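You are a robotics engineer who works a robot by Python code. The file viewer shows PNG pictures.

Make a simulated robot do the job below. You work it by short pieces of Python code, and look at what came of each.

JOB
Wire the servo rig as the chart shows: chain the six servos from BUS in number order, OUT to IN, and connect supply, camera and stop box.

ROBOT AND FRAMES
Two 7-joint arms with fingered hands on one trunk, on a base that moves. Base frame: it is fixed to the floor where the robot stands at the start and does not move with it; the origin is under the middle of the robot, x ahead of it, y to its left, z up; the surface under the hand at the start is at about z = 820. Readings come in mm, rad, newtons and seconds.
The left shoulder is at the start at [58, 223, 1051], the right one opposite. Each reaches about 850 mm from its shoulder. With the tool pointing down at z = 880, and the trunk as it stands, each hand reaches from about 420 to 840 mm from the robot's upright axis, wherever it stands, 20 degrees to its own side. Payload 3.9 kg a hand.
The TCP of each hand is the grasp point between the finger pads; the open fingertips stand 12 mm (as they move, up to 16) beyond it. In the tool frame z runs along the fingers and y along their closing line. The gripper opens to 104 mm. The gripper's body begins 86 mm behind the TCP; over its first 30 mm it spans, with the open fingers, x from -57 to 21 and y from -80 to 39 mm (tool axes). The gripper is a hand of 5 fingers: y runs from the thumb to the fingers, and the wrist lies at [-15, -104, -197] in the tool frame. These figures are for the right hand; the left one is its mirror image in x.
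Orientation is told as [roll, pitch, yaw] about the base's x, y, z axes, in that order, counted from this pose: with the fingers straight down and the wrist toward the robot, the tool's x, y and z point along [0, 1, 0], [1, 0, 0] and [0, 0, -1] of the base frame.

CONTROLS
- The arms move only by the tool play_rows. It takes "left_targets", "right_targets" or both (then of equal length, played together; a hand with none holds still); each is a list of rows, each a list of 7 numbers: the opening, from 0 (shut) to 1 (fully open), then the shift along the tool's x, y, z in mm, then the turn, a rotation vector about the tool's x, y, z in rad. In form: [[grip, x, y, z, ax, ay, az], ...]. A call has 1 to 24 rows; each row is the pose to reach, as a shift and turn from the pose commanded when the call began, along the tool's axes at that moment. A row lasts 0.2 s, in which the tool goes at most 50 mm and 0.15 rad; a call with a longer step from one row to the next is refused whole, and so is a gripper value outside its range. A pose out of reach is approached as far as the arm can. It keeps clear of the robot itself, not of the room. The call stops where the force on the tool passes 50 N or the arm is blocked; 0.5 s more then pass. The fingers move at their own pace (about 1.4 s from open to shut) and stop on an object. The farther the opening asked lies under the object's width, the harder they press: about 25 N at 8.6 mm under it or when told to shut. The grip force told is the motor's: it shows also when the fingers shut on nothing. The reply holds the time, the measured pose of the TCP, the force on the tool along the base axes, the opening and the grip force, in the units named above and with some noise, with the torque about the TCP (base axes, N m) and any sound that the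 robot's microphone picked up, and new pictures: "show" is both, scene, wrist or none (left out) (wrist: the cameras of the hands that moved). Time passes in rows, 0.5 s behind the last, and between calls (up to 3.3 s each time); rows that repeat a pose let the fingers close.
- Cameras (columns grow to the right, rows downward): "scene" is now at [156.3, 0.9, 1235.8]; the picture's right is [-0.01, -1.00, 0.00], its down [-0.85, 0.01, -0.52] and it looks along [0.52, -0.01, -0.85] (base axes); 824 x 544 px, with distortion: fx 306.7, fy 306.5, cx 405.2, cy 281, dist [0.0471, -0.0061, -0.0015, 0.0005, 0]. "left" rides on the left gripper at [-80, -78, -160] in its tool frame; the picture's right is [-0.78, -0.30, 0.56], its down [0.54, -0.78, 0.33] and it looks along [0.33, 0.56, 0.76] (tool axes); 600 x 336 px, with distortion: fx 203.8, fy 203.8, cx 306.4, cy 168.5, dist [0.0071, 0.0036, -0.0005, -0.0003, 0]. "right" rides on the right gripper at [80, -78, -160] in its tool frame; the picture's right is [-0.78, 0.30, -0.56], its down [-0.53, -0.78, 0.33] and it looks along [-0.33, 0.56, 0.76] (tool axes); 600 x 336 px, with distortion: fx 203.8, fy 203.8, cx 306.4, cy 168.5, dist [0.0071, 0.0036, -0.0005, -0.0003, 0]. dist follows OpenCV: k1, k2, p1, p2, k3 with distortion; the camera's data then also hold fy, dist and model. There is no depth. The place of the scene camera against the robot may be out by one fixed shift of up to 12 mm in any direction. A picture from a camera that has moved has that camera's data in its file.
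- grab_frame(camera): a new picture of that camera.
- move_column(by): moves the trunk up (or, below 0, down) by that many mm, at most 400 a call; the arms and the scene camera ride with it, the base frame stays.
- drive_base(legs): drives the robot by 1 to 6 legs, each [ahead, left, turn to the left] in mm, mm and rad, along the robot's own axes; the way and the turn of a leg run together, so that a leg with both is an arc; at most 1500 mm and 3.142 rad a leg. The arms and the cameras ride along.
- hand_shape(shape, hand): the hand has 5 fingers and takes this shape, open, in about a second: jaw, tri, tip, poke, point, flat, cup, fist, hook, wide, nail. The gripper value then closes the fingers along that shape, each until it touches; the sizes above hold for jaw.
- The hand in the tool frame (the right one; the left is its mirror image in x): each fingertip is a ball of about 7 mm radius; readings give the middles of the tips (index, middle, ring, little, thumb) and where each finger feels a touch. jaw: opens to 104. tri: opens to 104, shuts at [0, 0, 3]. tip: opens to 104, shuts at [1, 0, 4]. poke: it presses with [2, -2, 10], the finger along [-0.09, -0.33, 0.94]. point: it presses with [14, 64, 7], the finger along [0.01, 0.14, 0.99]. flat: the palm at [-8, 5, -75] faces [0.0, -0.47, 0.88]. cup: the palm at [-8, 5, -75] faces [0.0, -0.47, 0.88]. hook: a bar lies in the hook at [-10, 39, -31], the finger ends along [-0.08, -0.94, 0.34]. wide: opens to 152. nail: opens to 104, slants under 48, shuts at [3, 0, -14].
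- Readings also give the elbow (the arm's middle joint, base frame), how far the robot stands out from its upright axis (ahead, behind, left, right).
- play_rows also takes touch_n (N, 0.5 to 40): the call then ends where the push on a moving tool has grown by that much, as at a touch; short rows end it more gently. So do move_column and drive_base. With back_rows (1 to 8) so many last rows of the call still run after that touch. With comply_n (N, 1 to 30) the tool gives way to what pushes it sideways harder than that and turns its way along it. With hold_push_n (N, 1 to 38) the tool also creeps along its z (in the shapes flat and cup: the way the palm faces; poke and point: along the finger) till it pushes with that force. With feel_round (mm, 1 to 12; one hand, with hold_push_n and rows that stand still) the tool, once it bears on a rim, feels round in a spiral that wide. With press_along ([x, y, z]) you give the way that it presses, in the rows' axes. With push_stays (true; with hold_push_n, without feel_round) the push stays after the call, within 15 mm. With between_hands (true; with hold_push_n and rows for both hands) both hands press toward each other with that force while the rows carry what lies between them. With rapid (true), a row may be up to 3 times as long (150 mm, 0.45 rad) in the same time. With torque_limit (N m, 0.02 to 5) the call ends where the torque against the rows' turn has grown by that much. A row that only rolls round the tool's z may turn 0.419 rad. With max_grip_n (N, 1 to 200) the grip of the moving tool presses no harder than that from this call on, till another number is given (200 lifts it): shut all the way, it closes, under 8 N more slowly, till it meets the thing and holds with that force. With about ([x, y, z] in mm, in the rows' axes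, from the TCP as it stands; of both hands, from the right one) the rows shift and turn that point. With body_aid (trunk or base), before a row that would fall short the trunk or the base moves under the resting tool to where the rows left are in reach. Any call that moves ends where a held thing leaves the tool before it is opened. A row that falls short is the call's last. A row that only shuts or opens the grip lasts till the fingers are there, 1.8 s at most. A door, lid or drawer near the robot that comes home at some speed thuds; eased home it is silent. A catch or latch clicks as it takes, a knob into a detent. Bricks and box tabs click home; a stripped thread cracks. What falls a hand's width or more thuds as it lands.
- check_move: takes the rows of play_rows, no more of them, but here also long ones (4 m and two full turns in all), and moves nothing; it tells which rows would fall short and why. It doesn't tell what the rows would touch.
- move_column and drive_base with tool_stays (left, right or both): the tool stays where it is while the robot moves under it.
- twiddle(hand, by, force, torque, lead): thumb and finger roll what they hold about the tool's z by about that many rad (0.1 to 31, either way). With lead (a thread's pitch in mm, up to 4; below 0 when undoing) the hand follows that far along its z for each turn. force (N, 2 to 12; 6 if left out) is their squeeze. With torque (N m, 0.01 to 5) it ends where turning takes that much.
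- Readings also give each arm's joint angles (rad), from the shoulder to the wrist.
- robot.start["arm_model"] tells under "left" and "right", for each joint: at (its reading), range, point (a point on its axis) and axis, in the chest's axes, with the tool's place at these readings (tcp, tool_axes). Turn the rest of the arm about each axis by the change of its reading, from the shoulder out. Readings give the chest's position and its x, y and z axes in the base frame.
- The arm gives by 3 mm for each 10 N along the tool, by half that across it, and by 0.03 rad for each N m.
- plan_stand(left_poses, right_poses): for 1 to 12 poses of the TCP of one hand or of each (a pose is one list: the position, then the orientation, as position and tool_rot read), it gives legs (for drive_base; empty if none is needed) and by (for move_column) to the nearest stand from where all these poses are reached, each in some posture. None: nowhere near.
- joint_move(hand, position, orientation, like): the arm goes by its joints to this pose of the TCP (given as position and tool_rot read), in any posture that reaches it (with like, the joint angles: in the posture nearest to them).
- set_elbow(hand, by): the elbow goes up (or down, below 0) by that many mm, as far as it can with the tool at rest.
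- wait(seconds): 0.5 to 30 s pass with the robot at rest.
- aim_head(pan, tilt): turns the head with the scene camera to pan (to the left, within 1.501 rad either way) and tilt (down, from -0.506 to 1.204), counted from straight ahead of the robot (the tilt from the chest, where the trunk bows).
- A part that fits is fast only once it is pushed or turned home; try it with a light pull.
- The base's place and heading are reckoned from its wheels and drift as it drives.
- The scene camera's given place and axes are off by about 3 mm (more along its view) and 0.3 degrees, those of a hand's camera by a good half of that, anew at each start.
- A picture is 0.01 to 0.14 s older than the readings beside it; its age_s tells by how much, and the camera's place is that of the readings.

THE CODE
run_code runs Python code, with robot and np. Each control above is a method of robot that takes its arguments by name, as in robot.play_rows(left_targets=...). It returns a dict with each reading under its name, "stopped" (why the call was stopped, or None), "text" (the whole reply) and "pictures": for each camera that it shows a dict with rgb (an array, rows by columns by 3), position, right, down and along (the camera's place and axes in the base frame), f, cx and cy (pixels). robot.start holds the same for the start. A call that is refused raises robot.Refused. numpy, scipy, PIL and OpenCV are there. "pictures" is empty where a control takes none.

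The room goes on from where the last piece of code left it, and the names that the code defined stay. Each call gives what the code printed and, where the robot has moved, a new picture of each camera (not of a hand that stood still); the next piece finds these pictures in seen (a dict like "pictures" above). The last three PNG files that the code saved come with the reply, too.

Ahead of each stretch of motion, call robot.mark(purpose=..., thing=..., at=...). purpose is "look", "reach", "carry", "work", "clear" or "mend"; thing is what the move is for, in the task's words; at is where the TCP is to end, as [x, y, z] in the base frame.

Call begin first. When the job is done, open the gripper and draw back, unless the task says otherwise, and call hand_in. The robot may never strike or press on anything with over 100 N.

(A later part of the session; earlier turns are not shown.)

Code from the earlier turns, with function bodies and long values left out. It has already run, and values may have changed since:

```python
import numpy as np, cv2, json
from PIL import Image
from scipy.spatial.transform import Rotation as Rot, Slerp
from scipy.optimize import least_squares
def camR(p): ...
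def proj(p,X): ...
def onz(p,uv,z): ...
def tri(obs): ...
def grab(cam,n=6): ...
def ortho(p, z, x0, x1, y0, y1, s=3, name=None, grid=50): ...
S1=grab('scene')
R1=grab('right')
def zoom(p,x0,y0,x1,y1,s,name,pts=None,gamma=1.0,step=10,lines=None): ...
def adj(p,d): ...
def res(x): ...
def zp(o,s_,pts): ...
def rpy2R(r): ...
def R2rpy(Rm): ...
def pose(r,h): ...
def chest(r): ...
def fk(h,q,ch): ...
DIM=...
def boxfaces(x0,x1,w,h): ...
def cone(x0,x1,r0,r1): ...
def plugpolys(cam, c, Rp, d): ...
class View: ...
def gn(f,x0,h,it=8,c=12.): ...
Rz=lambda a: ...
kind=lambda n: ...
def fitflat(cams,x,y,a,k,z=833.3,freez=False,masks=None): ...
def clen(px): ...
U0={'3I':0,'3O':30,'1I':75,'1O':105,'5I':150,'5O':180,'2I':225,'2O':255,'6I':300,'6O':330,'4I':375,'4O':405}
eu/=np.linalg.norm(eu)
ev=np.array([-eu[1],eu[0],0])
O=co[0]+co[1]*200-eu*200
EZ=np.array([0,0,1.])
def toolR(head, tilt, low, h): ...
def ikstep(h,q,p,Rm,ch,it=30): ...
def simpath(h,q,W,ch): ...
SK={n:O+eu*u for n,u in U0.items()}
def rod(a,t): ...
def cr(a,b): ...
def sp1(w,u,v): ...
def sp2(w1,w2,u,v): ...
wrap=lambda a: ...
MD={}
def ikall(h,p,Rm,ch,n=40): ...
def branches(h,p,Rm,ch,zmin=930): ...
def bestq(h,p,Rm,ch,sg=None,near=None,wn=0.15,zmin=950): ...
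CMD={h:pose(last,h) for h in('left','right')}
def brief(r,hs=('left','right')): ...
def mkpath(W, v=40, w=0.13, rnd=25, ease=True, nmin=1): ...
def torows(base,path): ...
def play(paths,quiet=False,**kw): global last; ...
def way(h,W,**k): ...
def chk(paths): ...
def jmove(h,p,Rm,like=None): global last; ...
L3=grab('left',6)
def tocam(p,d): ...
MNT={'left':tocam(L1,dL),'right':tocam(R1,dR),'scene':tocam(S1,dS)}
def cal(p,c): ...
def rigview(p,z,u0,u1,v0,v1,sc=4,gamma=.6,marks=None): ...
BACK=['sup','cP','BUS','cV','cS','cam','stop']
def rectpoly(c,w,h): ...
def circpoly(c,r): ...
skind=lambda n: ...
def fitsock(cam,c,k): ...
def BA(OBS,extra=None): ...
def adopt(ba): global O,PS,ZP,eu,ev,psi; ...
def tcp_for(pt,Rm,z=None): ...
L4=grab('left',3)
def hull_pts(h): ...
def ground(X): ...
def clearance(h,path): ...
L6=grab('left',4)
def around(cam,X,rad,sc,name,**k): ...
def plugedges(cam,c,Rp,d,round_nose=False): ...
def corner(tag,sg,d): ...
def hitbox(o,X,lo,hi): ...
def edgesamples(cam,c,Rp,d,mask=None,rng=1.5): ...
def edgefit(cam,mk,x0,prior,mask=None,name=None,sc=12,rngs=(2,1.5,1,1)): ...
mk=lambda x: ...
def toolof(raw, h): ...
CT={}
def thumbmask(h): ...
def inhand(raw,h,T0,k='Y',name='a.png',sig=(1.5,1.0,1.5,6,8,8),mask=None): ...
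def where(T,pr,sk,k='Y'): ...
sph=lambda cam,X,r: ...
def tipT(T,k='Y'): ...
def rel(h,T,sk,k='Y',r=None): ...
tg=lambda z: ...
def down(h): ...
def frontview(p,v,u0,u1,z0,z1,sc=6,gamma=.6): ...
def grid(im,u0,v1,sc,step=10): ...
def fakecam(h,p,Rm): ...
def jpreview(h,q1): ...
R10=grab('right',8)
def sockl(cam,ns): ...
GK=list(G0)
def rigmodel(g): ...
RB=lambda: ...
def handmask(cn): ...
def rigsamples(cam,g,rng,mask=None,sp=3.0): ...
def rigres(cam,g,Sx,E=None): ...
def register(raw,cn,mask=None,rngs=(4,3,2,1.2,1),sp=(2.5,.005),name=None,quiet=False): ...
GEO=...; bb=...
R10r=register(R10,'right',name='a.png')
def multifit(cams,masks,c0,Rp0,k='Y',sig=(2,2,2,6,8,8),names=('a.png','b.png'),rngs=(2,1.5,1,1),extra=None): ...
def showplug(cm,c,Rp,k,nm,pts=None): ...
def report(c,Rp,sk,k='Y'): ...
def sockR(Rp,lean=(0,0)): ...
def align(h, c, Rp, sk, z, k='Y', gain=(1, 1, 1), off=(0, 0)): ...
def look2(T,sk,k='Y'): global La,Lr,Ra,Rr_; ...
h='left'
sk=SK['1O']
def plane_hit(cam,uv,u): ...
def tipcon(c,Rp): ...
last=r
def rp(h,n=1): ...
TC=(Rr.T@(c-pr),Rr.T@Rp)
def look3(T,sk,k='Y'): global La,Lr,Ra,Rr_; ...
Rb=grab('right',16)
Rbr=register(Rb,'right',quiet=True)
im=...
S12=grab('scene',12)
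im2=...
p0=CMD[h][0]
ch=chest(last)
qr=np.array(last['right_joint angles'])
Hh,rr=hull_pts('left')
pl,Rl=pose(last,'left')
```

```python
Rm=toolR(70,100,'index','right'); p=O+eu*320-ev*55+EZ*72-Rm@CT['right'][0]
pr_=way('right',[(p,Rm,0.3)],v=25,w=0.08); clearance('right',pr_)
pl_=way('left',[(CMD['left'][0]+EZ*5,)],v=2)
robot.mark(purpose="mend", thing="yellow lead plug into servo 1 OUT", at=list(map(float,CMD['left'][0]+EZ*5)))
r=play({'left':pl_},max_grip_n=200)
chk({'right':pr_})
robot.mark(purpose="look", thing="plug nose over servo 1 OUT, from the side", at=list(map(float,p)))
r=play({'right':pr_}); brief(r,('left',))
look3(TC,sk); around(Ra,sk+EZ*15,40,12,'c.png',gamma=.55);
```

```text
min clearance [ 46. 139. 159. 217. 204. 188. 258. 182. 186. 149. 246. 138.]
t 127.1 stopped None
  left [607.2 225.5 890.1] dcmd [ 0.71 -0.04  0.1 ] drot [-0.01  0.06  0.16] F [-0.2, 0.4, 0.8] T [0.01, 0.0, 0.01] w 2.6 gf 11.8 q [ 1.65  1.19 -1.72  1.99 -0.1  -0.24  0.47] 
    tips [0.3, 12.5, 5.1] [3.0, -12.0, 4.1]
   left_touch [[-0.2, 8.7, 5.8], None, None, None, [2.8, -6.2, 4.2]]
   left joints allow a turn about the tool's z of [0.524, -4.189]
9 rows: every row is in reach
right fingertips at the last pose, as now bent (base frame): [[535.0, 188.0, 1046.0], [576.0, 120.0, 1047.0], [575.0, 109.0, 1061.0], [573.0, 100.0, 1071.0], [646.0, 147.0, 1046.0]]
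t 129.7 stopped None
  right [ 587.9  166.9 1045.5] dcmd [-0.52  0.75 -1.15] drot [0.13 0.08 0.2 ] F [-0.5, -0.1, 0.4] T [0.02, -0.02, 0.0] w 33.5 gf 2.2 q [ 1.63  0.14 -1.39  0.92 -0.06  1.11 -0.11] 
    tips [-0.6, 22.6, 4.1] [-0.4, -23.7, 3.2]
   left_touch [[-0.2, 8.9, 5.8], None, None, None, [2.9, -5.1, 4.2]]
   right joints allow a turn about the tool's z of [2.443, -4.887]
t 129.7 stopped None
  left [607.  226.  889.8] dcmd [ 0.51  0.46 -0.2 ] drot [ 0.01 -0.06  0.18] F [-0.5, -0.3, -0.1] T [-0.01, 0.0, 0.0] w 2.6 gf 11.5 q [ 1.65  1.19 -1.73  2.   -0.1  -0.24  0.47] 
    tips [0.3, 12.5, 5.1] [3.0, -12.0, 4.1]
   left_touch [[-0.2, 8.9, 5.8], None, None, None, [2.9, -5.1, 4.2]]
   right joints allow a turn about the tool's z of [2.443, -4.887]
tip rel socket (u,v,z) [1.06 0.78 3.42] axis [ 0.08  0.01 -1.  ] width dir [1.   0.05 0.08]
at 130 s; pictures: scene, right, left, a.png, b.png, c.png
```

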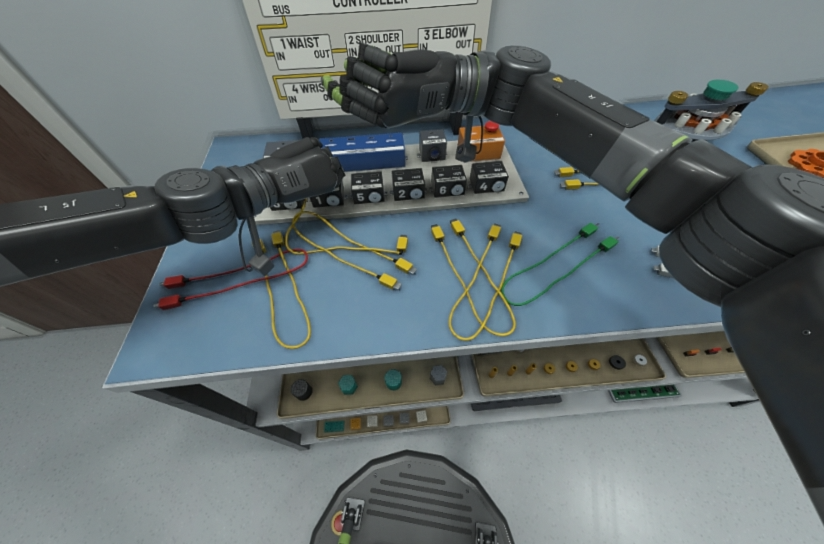

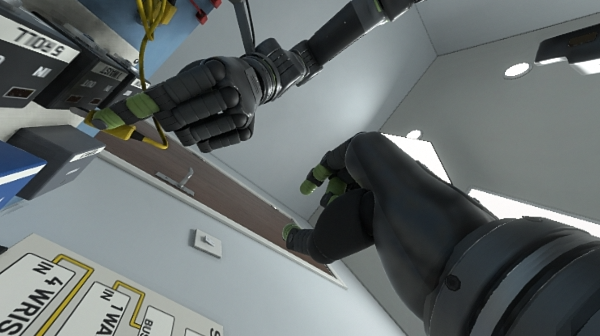

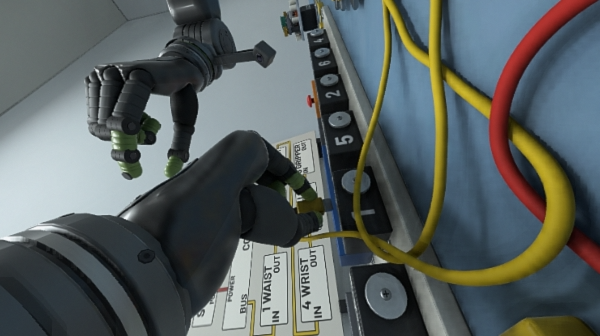

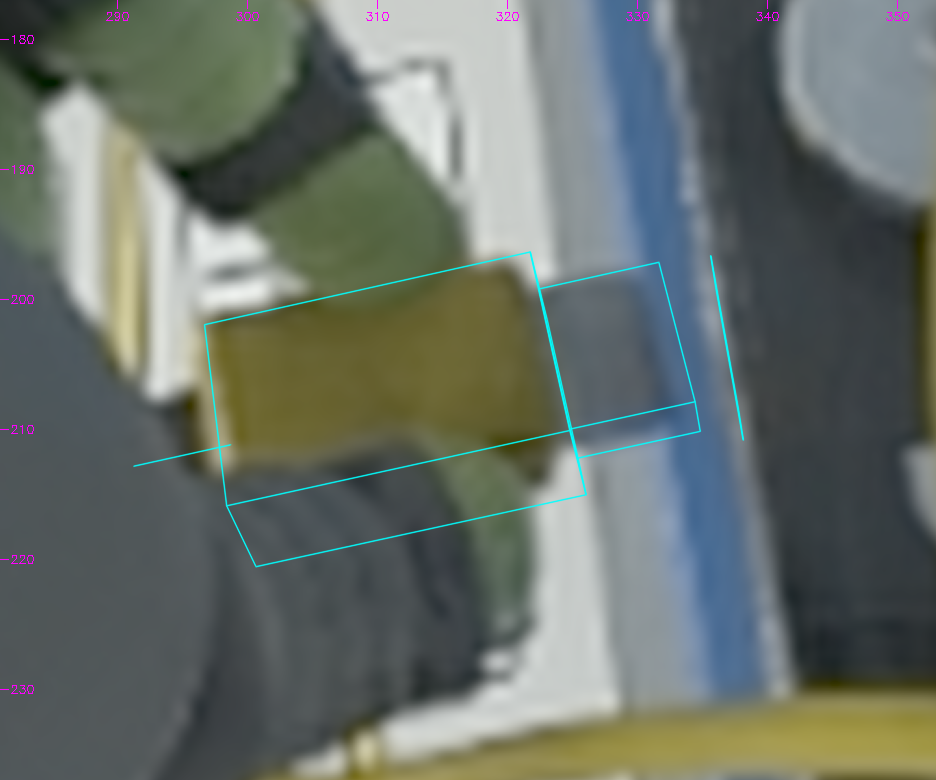

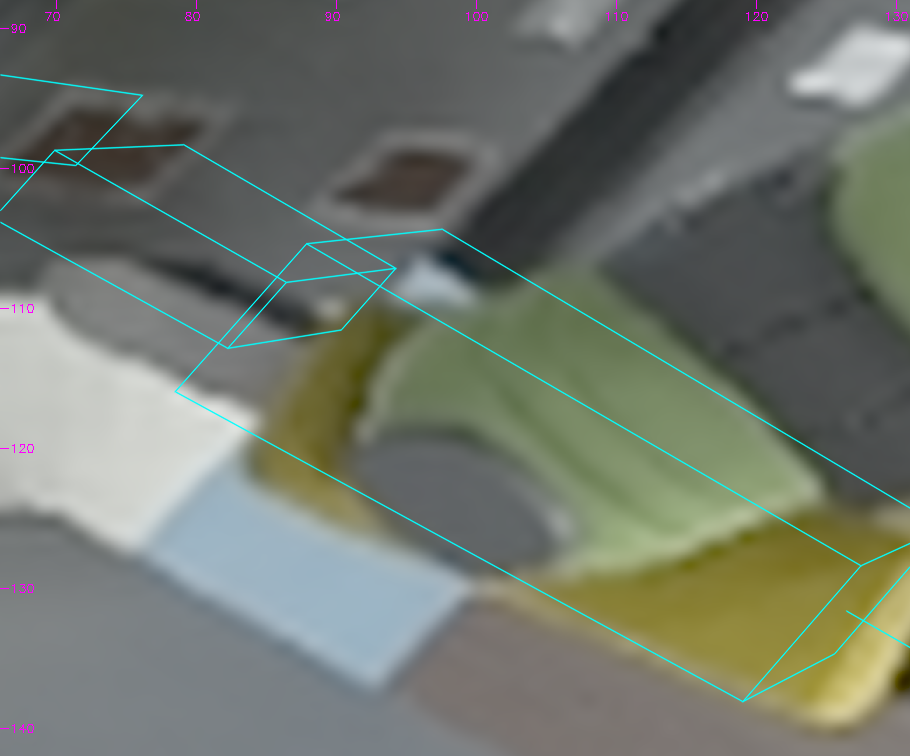

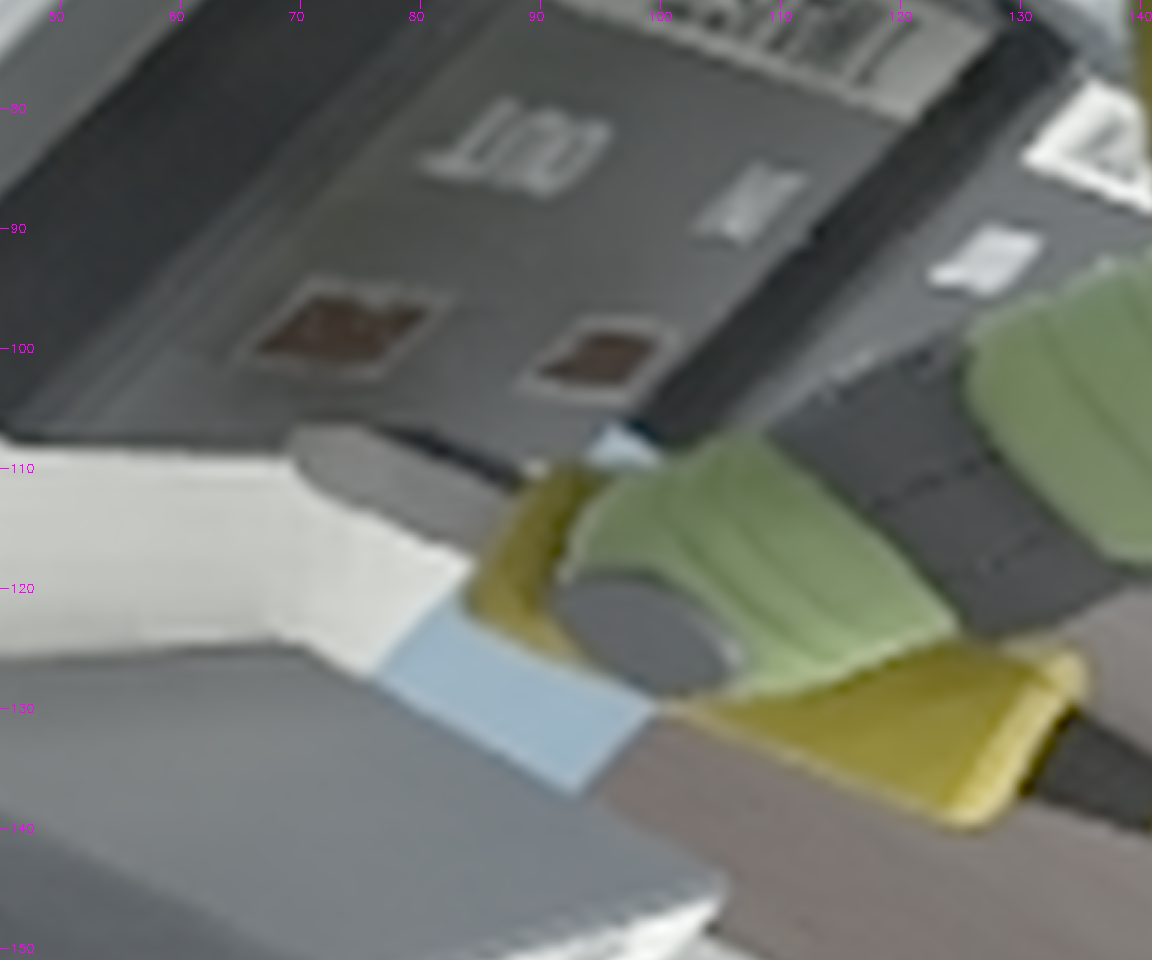

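```python
def mount_from(raw,reg):
    Rc=camR(raw); return np.r_[Rc.T@(reg['position']-raw['position']),Rot.from_matrix(Rc.T@camR(reg)).as_rotvec()]
print(MNT['right']*[1,1,1,1e3,1e3,1e3]); m_=mount_from(R10,R10r); print(m_*[1,1,1,1e3,1e3,1e3]); MNT0={k:v.copy() for k,v in MNT.items()}; MNT['right']=m_
Ra=register(Rr_,'right',rngs=(5,4,3,2,1.2,1),name='c.png'); print(mount_from(Rr_,Ra)*[1,1,1,1e3,1e3,1e3])
print('1O',fitsock(Ra,SK['1O'],'Y')-proj(Ra,SK['1O'])[0],'1I',fitsock(Ra,SK['1I'],'Y')-proj(Ra,SK['1I'])[0])
pt,Rt=pose(last,'left'); c0,Rp0=pt+Rt@TC[0],Rt@TC[1]
D=Rot.from_rotvec(eu*np.radians(7)).as_matrix()@Rot.from_rotvec(ev*np.radians(4)).as_matrix(); Rp0=D@Rp0; c0=c0+EZ*1.2+ev*.5
mR=np.ones((336,600),np.uint8); cv2.fillPoly(mR,[np.array([(90,120),(92,112),(97,108),(108,105),(126,123),(112,130),(103,131),(95,128)])],0); mR=mR>0
c,Rp=multifit([La,Ra],[thumbmask('left'),mR],c0,Rp0,sig=(3,3,3,8,8,8),rngs=(3,3,2,1.5,1,1)); report(c,Rp,sk);
```

```text
[ 1.93  0.55  0.82  0.15  2.28 -0.28]
[ 0.39 -1.53 -1.64 -0.69  4.6  -3.55]
register right N 304 med 0.175 shift(u,v,z) [-0.79 -0.05 -0.31] turn mrad [ 1.67 -3.28 -1.35]
[-0.11 -1.93 -1.08  1.15  1.67 -5.39]
1O [1.47 0.19] 1I [1.57 0.2 ]
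shift [-0.18  1.77 -1.16] [0.08 0.11 0.06] turn [14.04  1.16  6.01] [0.46 0.22 0.45] [37, 75]
tip rel socket (u,v,z) [3.55 5.4  5.26] axis [ 0.11  0.14 -0.98] width dir [ 0.97 -0.21  0.08]
at 130 s; pictures: c.png, a.png, b.png
```

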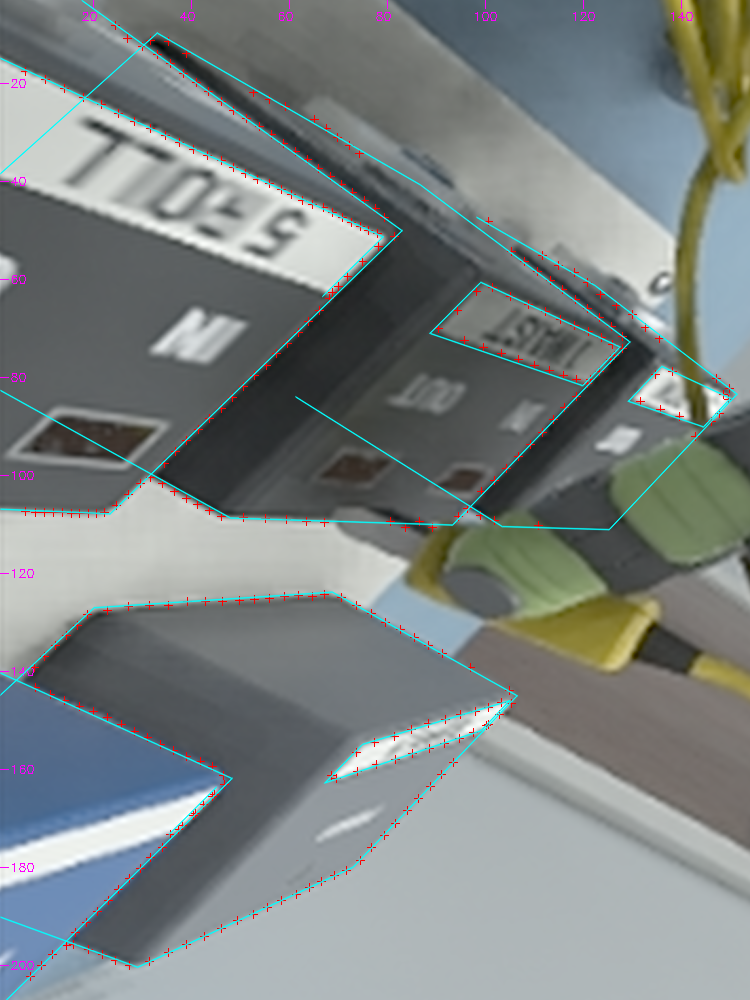

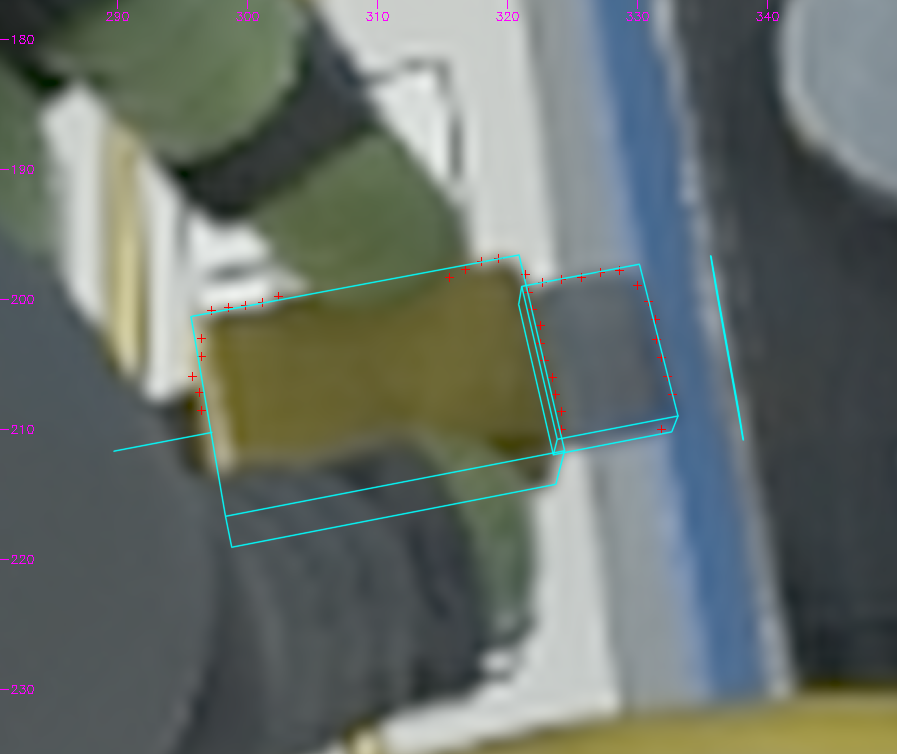

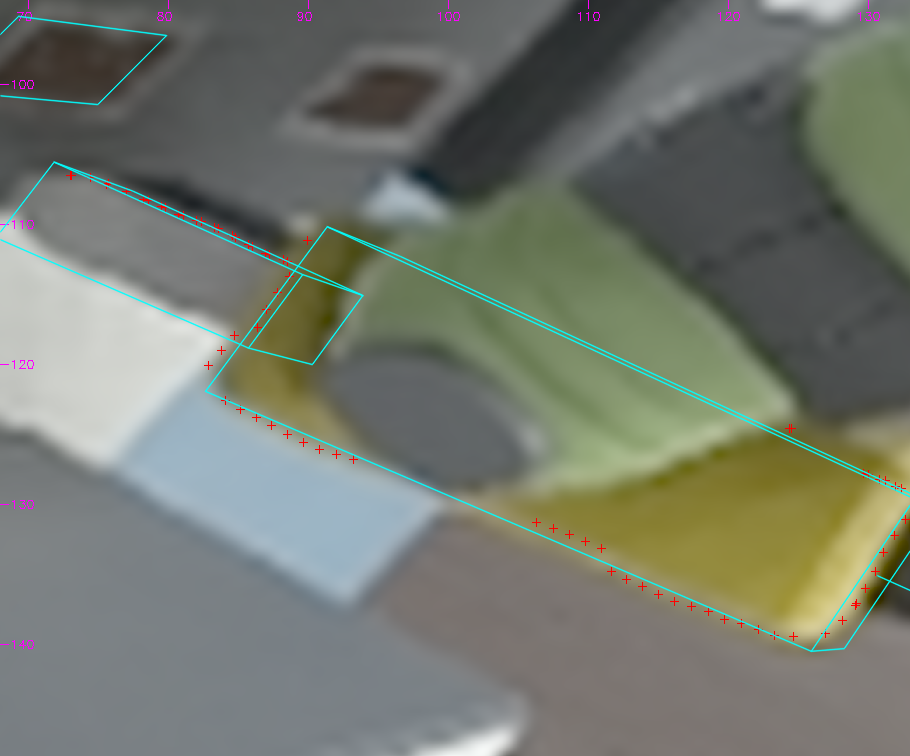

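```python
VW=[(L3,'left'),(L4,'left'),(R10,'right'),(Rr_,'right'),(R1,'right'),(S1,'scene'),(L6,'left')]
def reg0(raw,cn):
    sv=MNT[cn]
    if raw is R1: MNT[cn]=MNT0[cn]
    c_=register(raw,cn,quiet=True,rngs=(5,3,2,1.2,1)); MNT[cn]=sv; return c_
NS=[list(U0)[1:-1]+BACK,['5I','5O','2I','2O','6I','6O','4I','BUS','stop','cP','cV','1O','1I'],['2O','6I','6O','4I','stop','cam'],['1O','1I','5I'],['3I','3O','1I','1O','5I','5O','cP','BUS','stop'],['2I','2O','6I','5O','sup','BUS','stop'],[]]
def skp(b):
    X={n:O+eu*((u//75)*76+(u%75)+b[6])+ev*b[7]+EZ*b[8] for n,u in U0.items()}
    for n,u in zip(BACK,[b[0],b[1],b[1]+40,b[1]+80,b[1]+120,b[2],b[3]]): X[n]=O+eu*u+ev*b[4]+EZ*b[5]
    return X
b0=np.r_[bb,0,-.6,.6]
for it in range(2):
    SK.update(skp(b0)); cams=[reg0(*v) for v in VW]
    so_=[[(n,fitsock(cm,SK[n],skind(n))) for n in ns] for cm,ns in zip(cams,NS)]; so_=[[o for o in oo if o[1] is not None] for oo in so_]
    def rs(x):
        g=x[:len(GK)]; b=x[len(GK):len(GK)+9]; D=x[len(GK)+9:].reshape(-1,6); E=rigmodel(g)[0]; X=skp(b); out=[(g-GEO)/1,[(g[0]+g[1]-30)/.02,(g[3]-GEO[3])/.02,(b[5]-g[GK.index('zt')]-b[8])/.2]]
        for c_,d,oo in zip(cams,D,so_):
            cm=adj(c_,d); out+=[rigres(cm,g,c_['Sx'],E)/.45,d[:3]/3,d[3:]/.005]
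            if oo: out.append(((proj(cm,[X[n] for n,_ in oo])-[u for _,u in oo])/.15).ravel())
        return np.concatenate(out)
    so=least_squares(rs,np.r_[GEO,b0,np.zeros(6*len(VW))],loss='soft_l1',x_scale='jac',max_nfev=15)
    GEO=so.x[:len(GK)].copy(); b0=so.x[len(GK):len(GK)+9]
SK.update(skp(b0)); print(b0,{k:float(round(v,1)) for k,v in zip(GK,GEO)}); sk=SK['1O']
La=register(Lr,'left'); Ra=register(Rr_,'right',rngs=(5,3,2,1.2,1))
pt,Rt=pose(last,'left'); w_=Rt@np.array([-2.7,24.5,1.0]); print('finger line',RB()@w_/np.linalg.norm(w_))
c,Rp=multifit([La,Ra],[thumbmask('left'),mR],c,Rp,sig=(3,3,3,8,8,8),rngs=(1.5,1,1),extra=lambda c,Rp:np.array([(Rp[:,1]@ev+0.11)/.004])); report(c,Rp,sk);
```

```text
[  4.67  99.76 304.84 382.99 110.26   6.94  -0.03  -0.79   0.88] {'su0': -13.4, 'su1': 43.4, 'sv0': -36.3, 'sv1': 10.3, 'zb': -32.7, 'lu0': -11.9, 'lu1': 40.7, 'lv0': -34.5, 'lv1': -24.9, 'zt': 6.4, 'bv0': 62.7, 'bv1': 121.4, 'blv0': 64.3, 'blv1': 74.5, 'p0': -29.1, 'p1': 39.2, 'c0': 75.5, 'c1': 244.4, 'k0': 280.4, 'k1': 329.3, 'e0': 363.6, 'e1': 441.8, 'kv0': 74.9, 'klv0': 76.0, 'klv1': 86.8, 'ins': 2.1}
register left N 301 med 0.175 shift(u,v,z) [-1.7   1.75 -1.76] turn mrad [15.59 -0.76 -6.36]
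register right N 331 med 0.1785 shift(u,v,z) [-0.18 -0.08 -0.09] turn mrad [ 0.97 -2.82 -0.78]
finger line [ 0.99 -0.08  0.11]
shift [ 0.13 -0.08  0.02] [0.08 0.16 0.07] turn [-1.24 -0.02  1.18] [0.53 0.26 0.55] [38, 77]
tip rel socket (u,v,z) [3.94 6.11 4.29] axis [ 0.13  0.14 -0.98] width dir [ 0.98 -0.19  0.1 ]
at 130 s; pictures: a.png, b.png
```

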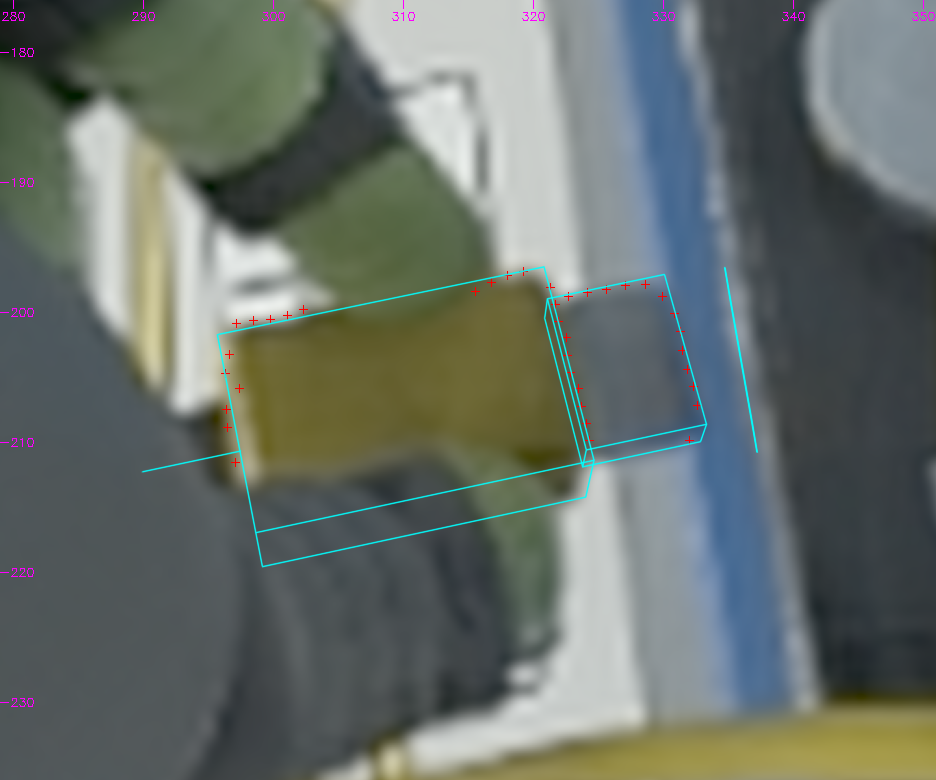

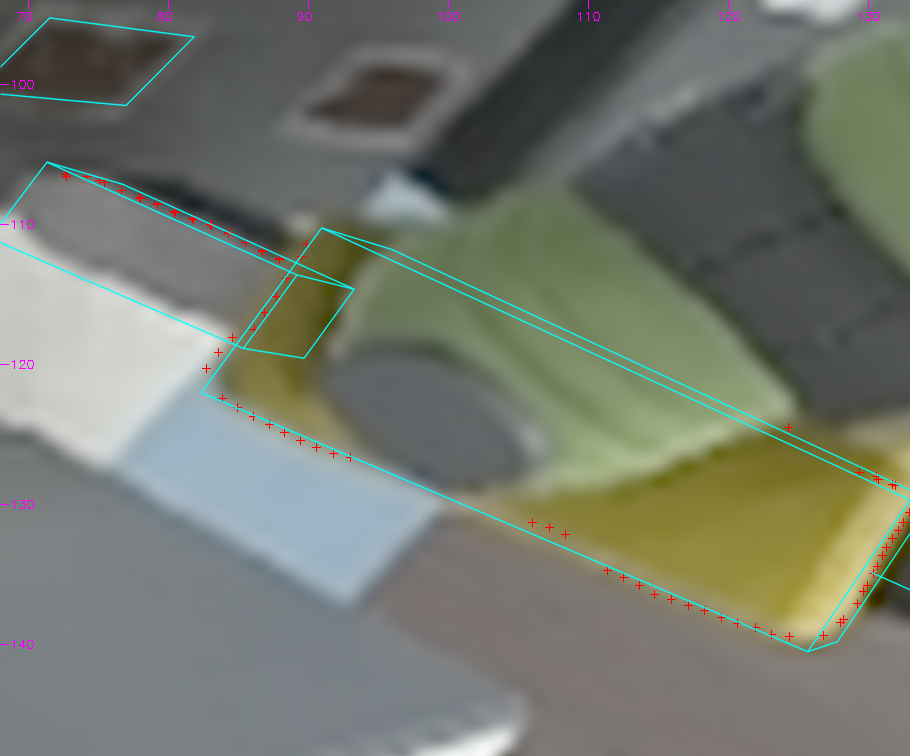

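```python
def tilt_to(Rp,lean,pitch,k='Y'):
    # wanted plug frame: top leaning to +u by lean, nose toward +v by pitch (deg)
    return Rot.from_rotvec(eu*np.radians(pitch)).as_matrix()@Rot.from_rotvec(ev*np.radians(lean)).as_matrix()@sockR(Rp)
def angles(Rp):
    a=RB()@Rp[:,0]; w=RB()@Rp[:,1]; w=w*np.sign(w[0]); return np.degrees([np.arctan2(-a[0],-a[2]),np.arctan2(a[1],-a[2]),np.arctan2(w[1],w[0])])
Rp=Rz(np.radians(4))@Rp
print('lean,pitch,roll',angles(Rp))
pt,Rt=pose(last,'left'); TD=(Rt.T@(c-pt),Rt.T@Rp)
def goal(h,T,sk,uvz,lean,pitch,k='Y',useerr=True):
    pt,Rt=pose(last,h); Rw=tilt_to(Rt@T[1],lean,pitch)@T[1].T; pw=sk+np.array(uvz)@RB()-Rw@tipT(T,k)
    if useerr: return pw-(pt-CMD[h][0]),Rw@Rt.T@CMD[h][1]
    return pw,Rw
g=goal('left',TD,sk,(-1.5,0,3.0),9,5); print(angles(g[1]@TD[1]),(g[0]+g[1]@CT['left'][0])[2])
robot.mark(purpose="work", thing="yellow lead plug into servo 1 OUT", at=list(map(float,g[0]-EZ*12)))
r=play({'left':way('left',[g],v=3,w=0.06,nmin=3)+[(*g,0.)]}); print(rel('left',TD,sk))
def sidemask(cam,h='left'):
    pt,Rt=pose(last,h); tip=np.array(last[h+'_fingertips'][0]); m=np.ones((336,600),np.uint8)
    for X,rr in((tip+[0,2,0],6.5),(tip+[0,7,-8],7.5),(tip+[0,12,-18],8.5)):
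        q=pt+Rt@X; cv2.fillConvexPoly(m,cv2.convexHull(np.round(proj(cam,q+rr*np.array([[np.cos(a)*np.cos(b),np.sin(a)*np.cos(b),np.sin(b)] for a in np.linspace(0,6.3,12) for b in np.linspace(-1.5,1.5,7)]))).astype(np.int32)),0)
    return m>0
def look4(T,sk,k='Y',fit=True):
    global La,Ra,Lr,Rr_
    Lr=grab('left',5);Rr_=grab('right',5); La=register(Lr,'left',quiet=True,sp=(1.5,.003));Ra=register(Rr_,'right',quiet=True,rngs=(5,3,2,1.2,1))
    pt,Rt=pose(last,'left'); c,Rp=pt+Rt@T[0],Rt@T[1]; report(c,Rp,sk,k)
    if fit: c,Rp=multifit([La,Ra],[thumbmask('left'),sidemask(Ra)],c,Rp,k,sig=(1.5,1.5,1.5,2,3,3),rngs=(2,1.5,1,1),names=(None,None)); report(c,Rp,sk,k); print('lean,pitch,roll',angles(Rp))
    ims=[]
    for cm,rad,sc in((La,30,11),(Ra,44,7.5)):
        d=DIM[k]; Ls=[proj(cm,c+np.array([corner(e[0],e[1],d),corner(e[0],e[2],d)])@Rp.T) for e in plugedges(cm,c,Rp,d)]+[proj(cm,np.r_[rectpoly(sk,12.8,5.3),rectpoly(sk,12.8,5.3)[:1]])]
        ims.append([around(cm,c+Rp[:,0]*8,rad,sc,None,lines=L_,gamma=.55)[:650,:780] for L_ in(None,Ls)])
    Image.fromarray(np.hstack([ims[0][0],ims[1][0]])).save('a.png'); Image.fromarray(np.hstack([ims[0][1],ims[1][1]])).save('b.png')
    return (Rt.T@(c-pt),Rt.T@Rp)
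TE=look4(TD,sk)
```

```text
lean,pitch,roll [-7.11  8.4  -6.96]
[9.   4.92 0.61] 900.8009454543518
t 131.6 stopped None
  left [601.1 223.8 889.6] dcmd [-0.25  1.12 -0.72] drot [-0.1   0.07 -0.13] F [0.9, 0.6, -0.8] T [0.03, -0.04, 0.02] w 2.6 gf 11.1 q [ 2.05  1.04 -2.08  2.07  0.35 -0.58  0.17] 
    tips [0.3, 12.5, 5.1] [3.0, -12.0, 4.1]
   left_touch [[0.2, 8.8, 5.1], None, None, None, [3.2, -6.8, 4.4]]
   left joints allow a turn about the tool's z of [1.396, -3.491]
[-2.23 -0.65  2.44]
tip rel socket (u,v,z) [-2.23 -0.65  2.44] axis [-0.15  0.08 -0.98] width dir [ 0.99  0.01 -0.15]
shift [ 0.14 -0.05  0.21] [0.08 0.12 0.06] turn [7.42 0.24 1.31] [0.53 0.25 0.44] [40, 83]
tip rel socket (u,v,z) [-1.8  -0.79  2.23] axis [-0.13  0.09 -0.99] width dir [ 0.98 -0.12 -0.14]
lean,pitch,roll [ 7.58  5.   -7.11]
at 132 s; pictures: scene, right, left, a.png, b.png
```

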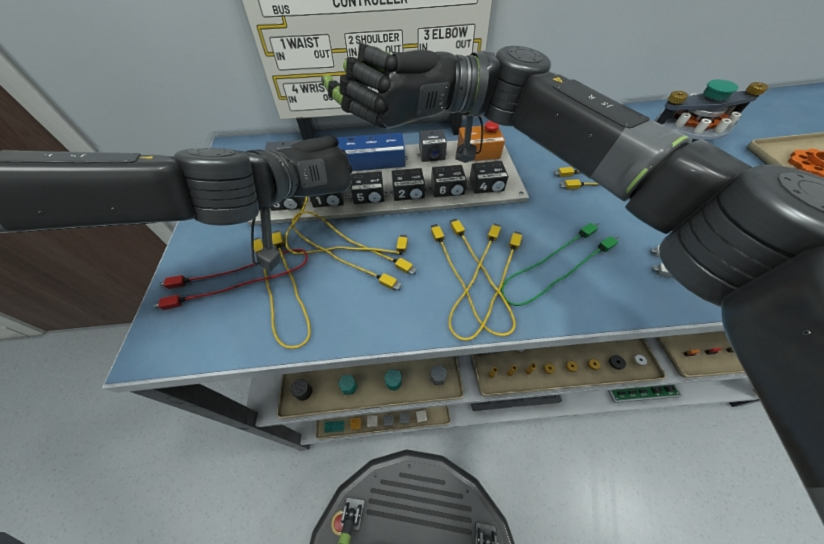

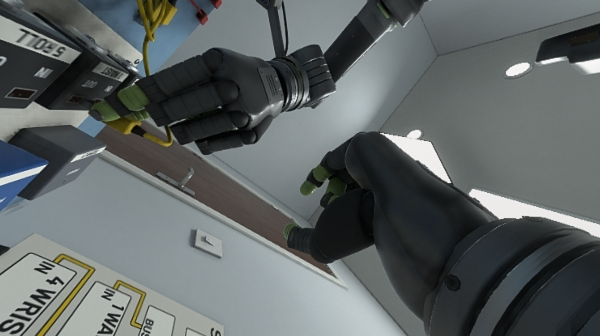

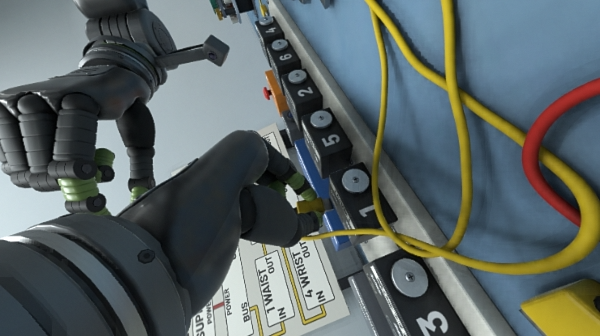

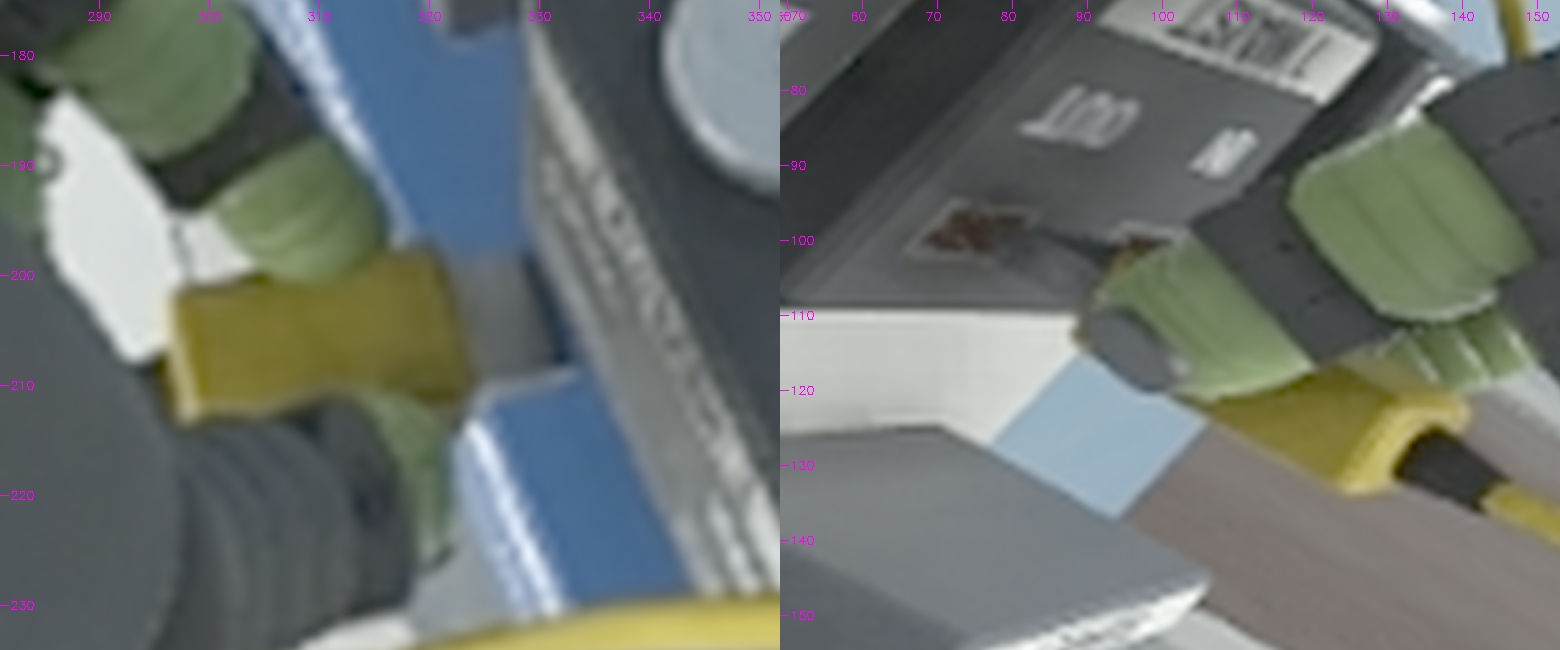

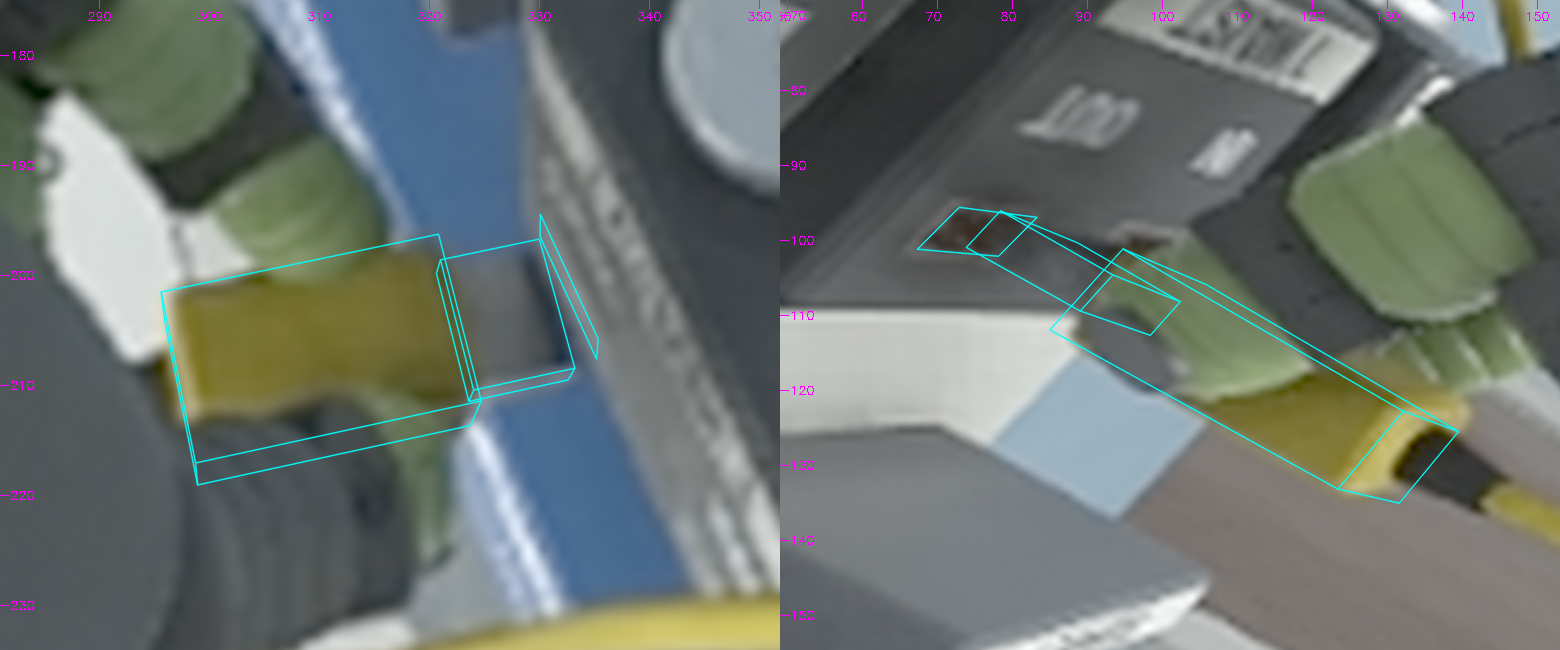

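```python
p0,Rc=CMD['left']
W=[(p0+ev*.6-EZ*1.0,),(p0+ev*.6+eu*.3-EZ*3.4,),(p0+ev*.6+eu*2.8-EZ*4.2,)]
r=play({'left':way('left',W,v=1.0,ease=False,rnd=0)}); print(rel('left',TD,sk))
TE=look4(TD,sk,fit=False)
```

```text
t 133.3 stopped None
  left [604.  220.2 886. ] dcmd [ 1.39  0.09 -0.12] drot [-0.1   0.07 -0.13] F [0.5, -0.2, 0.5] T [-0.01, 0.0, 0.03] w 2.6 gf 10.9 q [ 2.03  1.03 -2.07  2.06  0.34 -0.59  0.18] 
    tips [0.3, 12.5, 5.1] [3.0, -12.0, 4.1]
   left_touch [[-0.6, 9.0, 5.0], None, None, None, [2.9, -7.5, 3.7]]
   left joints allow a turn about the tool's z of [1.396, -3.491]
[ 1.96  1.3  -1.16]
tip rel socket (u,v,z) [ 1.96  1.3  -1.16] axis [-0.15  0.08 -0.98] width dir [ 0.99  0.01 -0.15]
at 133 s; pictures: scene, left, a.png, b.png
```

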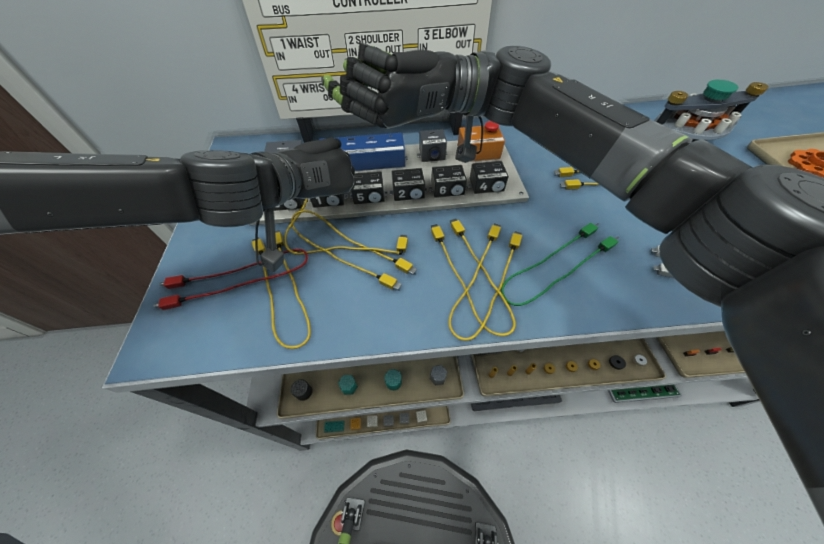

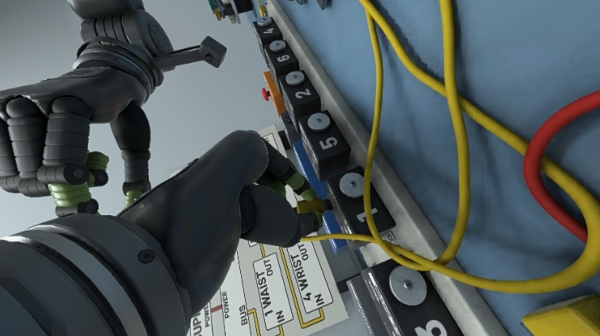

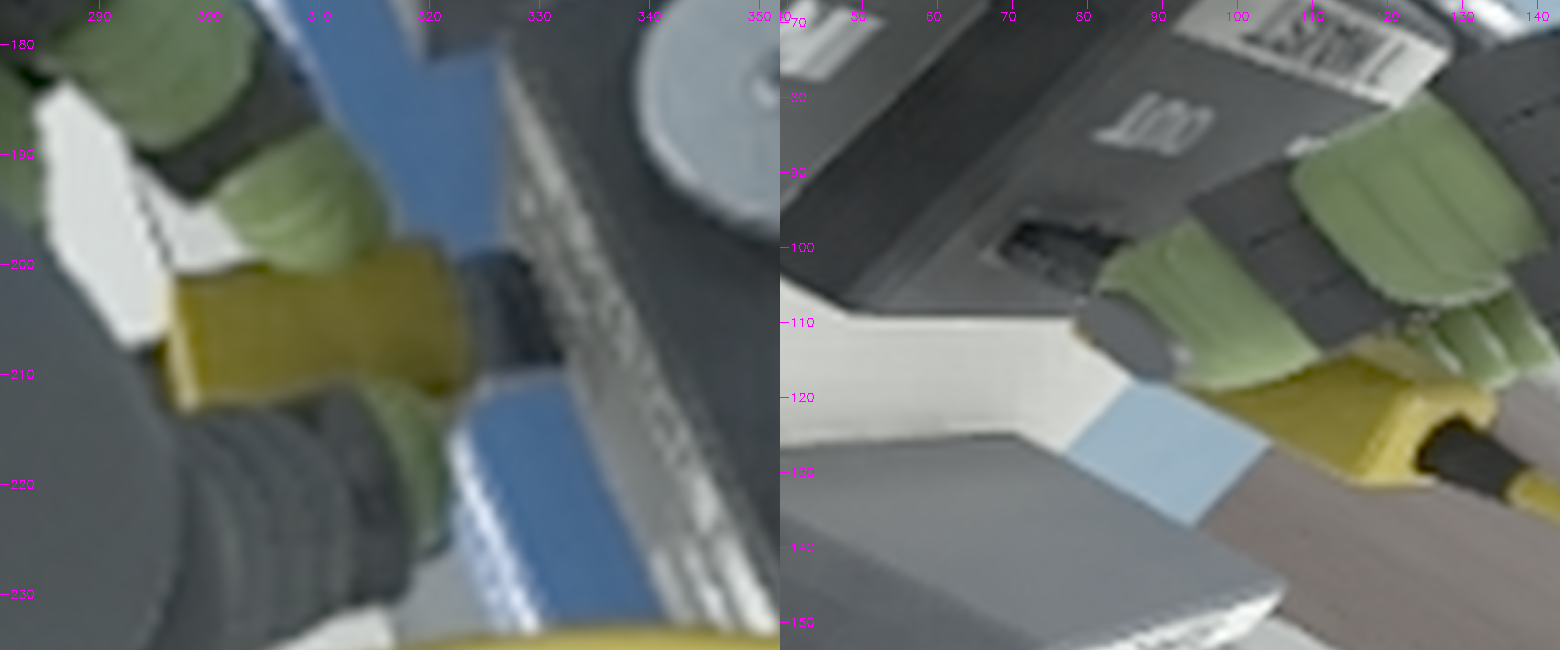

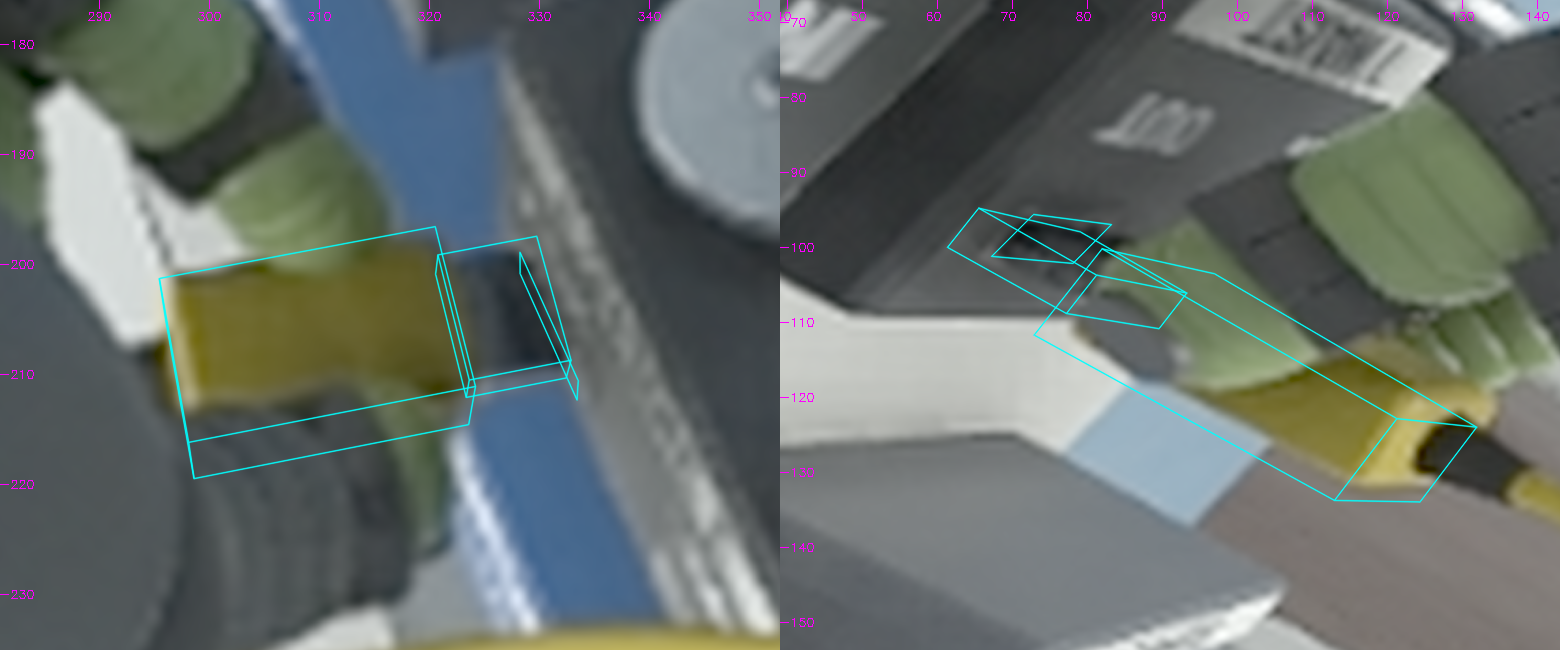

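```python
def about(pose_,pivot,rv,shift=0):
    D=Rot.from_rotvec(rv).as_matrix(); return pivot+D@(pose_[0]-pivot)+shift, D@pose_[1]
pv=sk+eu*5
g1=about(CMD['left'],pv,-ev*np.radians(6),-EZ*0.8+eu*.3); g2=about(CMD['left'],pv,-ev*np.radians(10),-EZ*2.5+eu*.5)
r=play({'left':way('left',[g1,g2],v=1.2,w=0.035,ease=False,rnd=0)}); print(rel('left',TD,sk))
TE=look4(TD,sk,fit=False)
```

```text
t 134.8 stopped None
  left [601.6 222.9 883.5] dcmd [-0.35  0.13  0.77] drot [ 0.04  0.03 -0.11] F [0.6, -2.1, 1.2] T [-0.03, -0.01, -0.03] w 2.6 gf 13.8 q [ 1.86  1.12 -1.93  2.06  0.13 -0.49  0.37] 
    tips [-1.6, 13.3, 4.9] [5.6, -9.3, 2.9]
   left_touch [[-1.7, 9.9, 4.6], None, None, None, [5.0, -4.3, 3.0]]
   left joints allow a turn about the tool's z of [0.524, -3.491]
[ 2.19 -0.37 -3.32]
tip rel socket (u,v,z) [ 2.19 -0.37 -3.32] axis [ 0.02  0.08 -1.  ] width dir [1.   0.01 0.02]
at 135 s; pictures: scene, left, a.png, b.png
```

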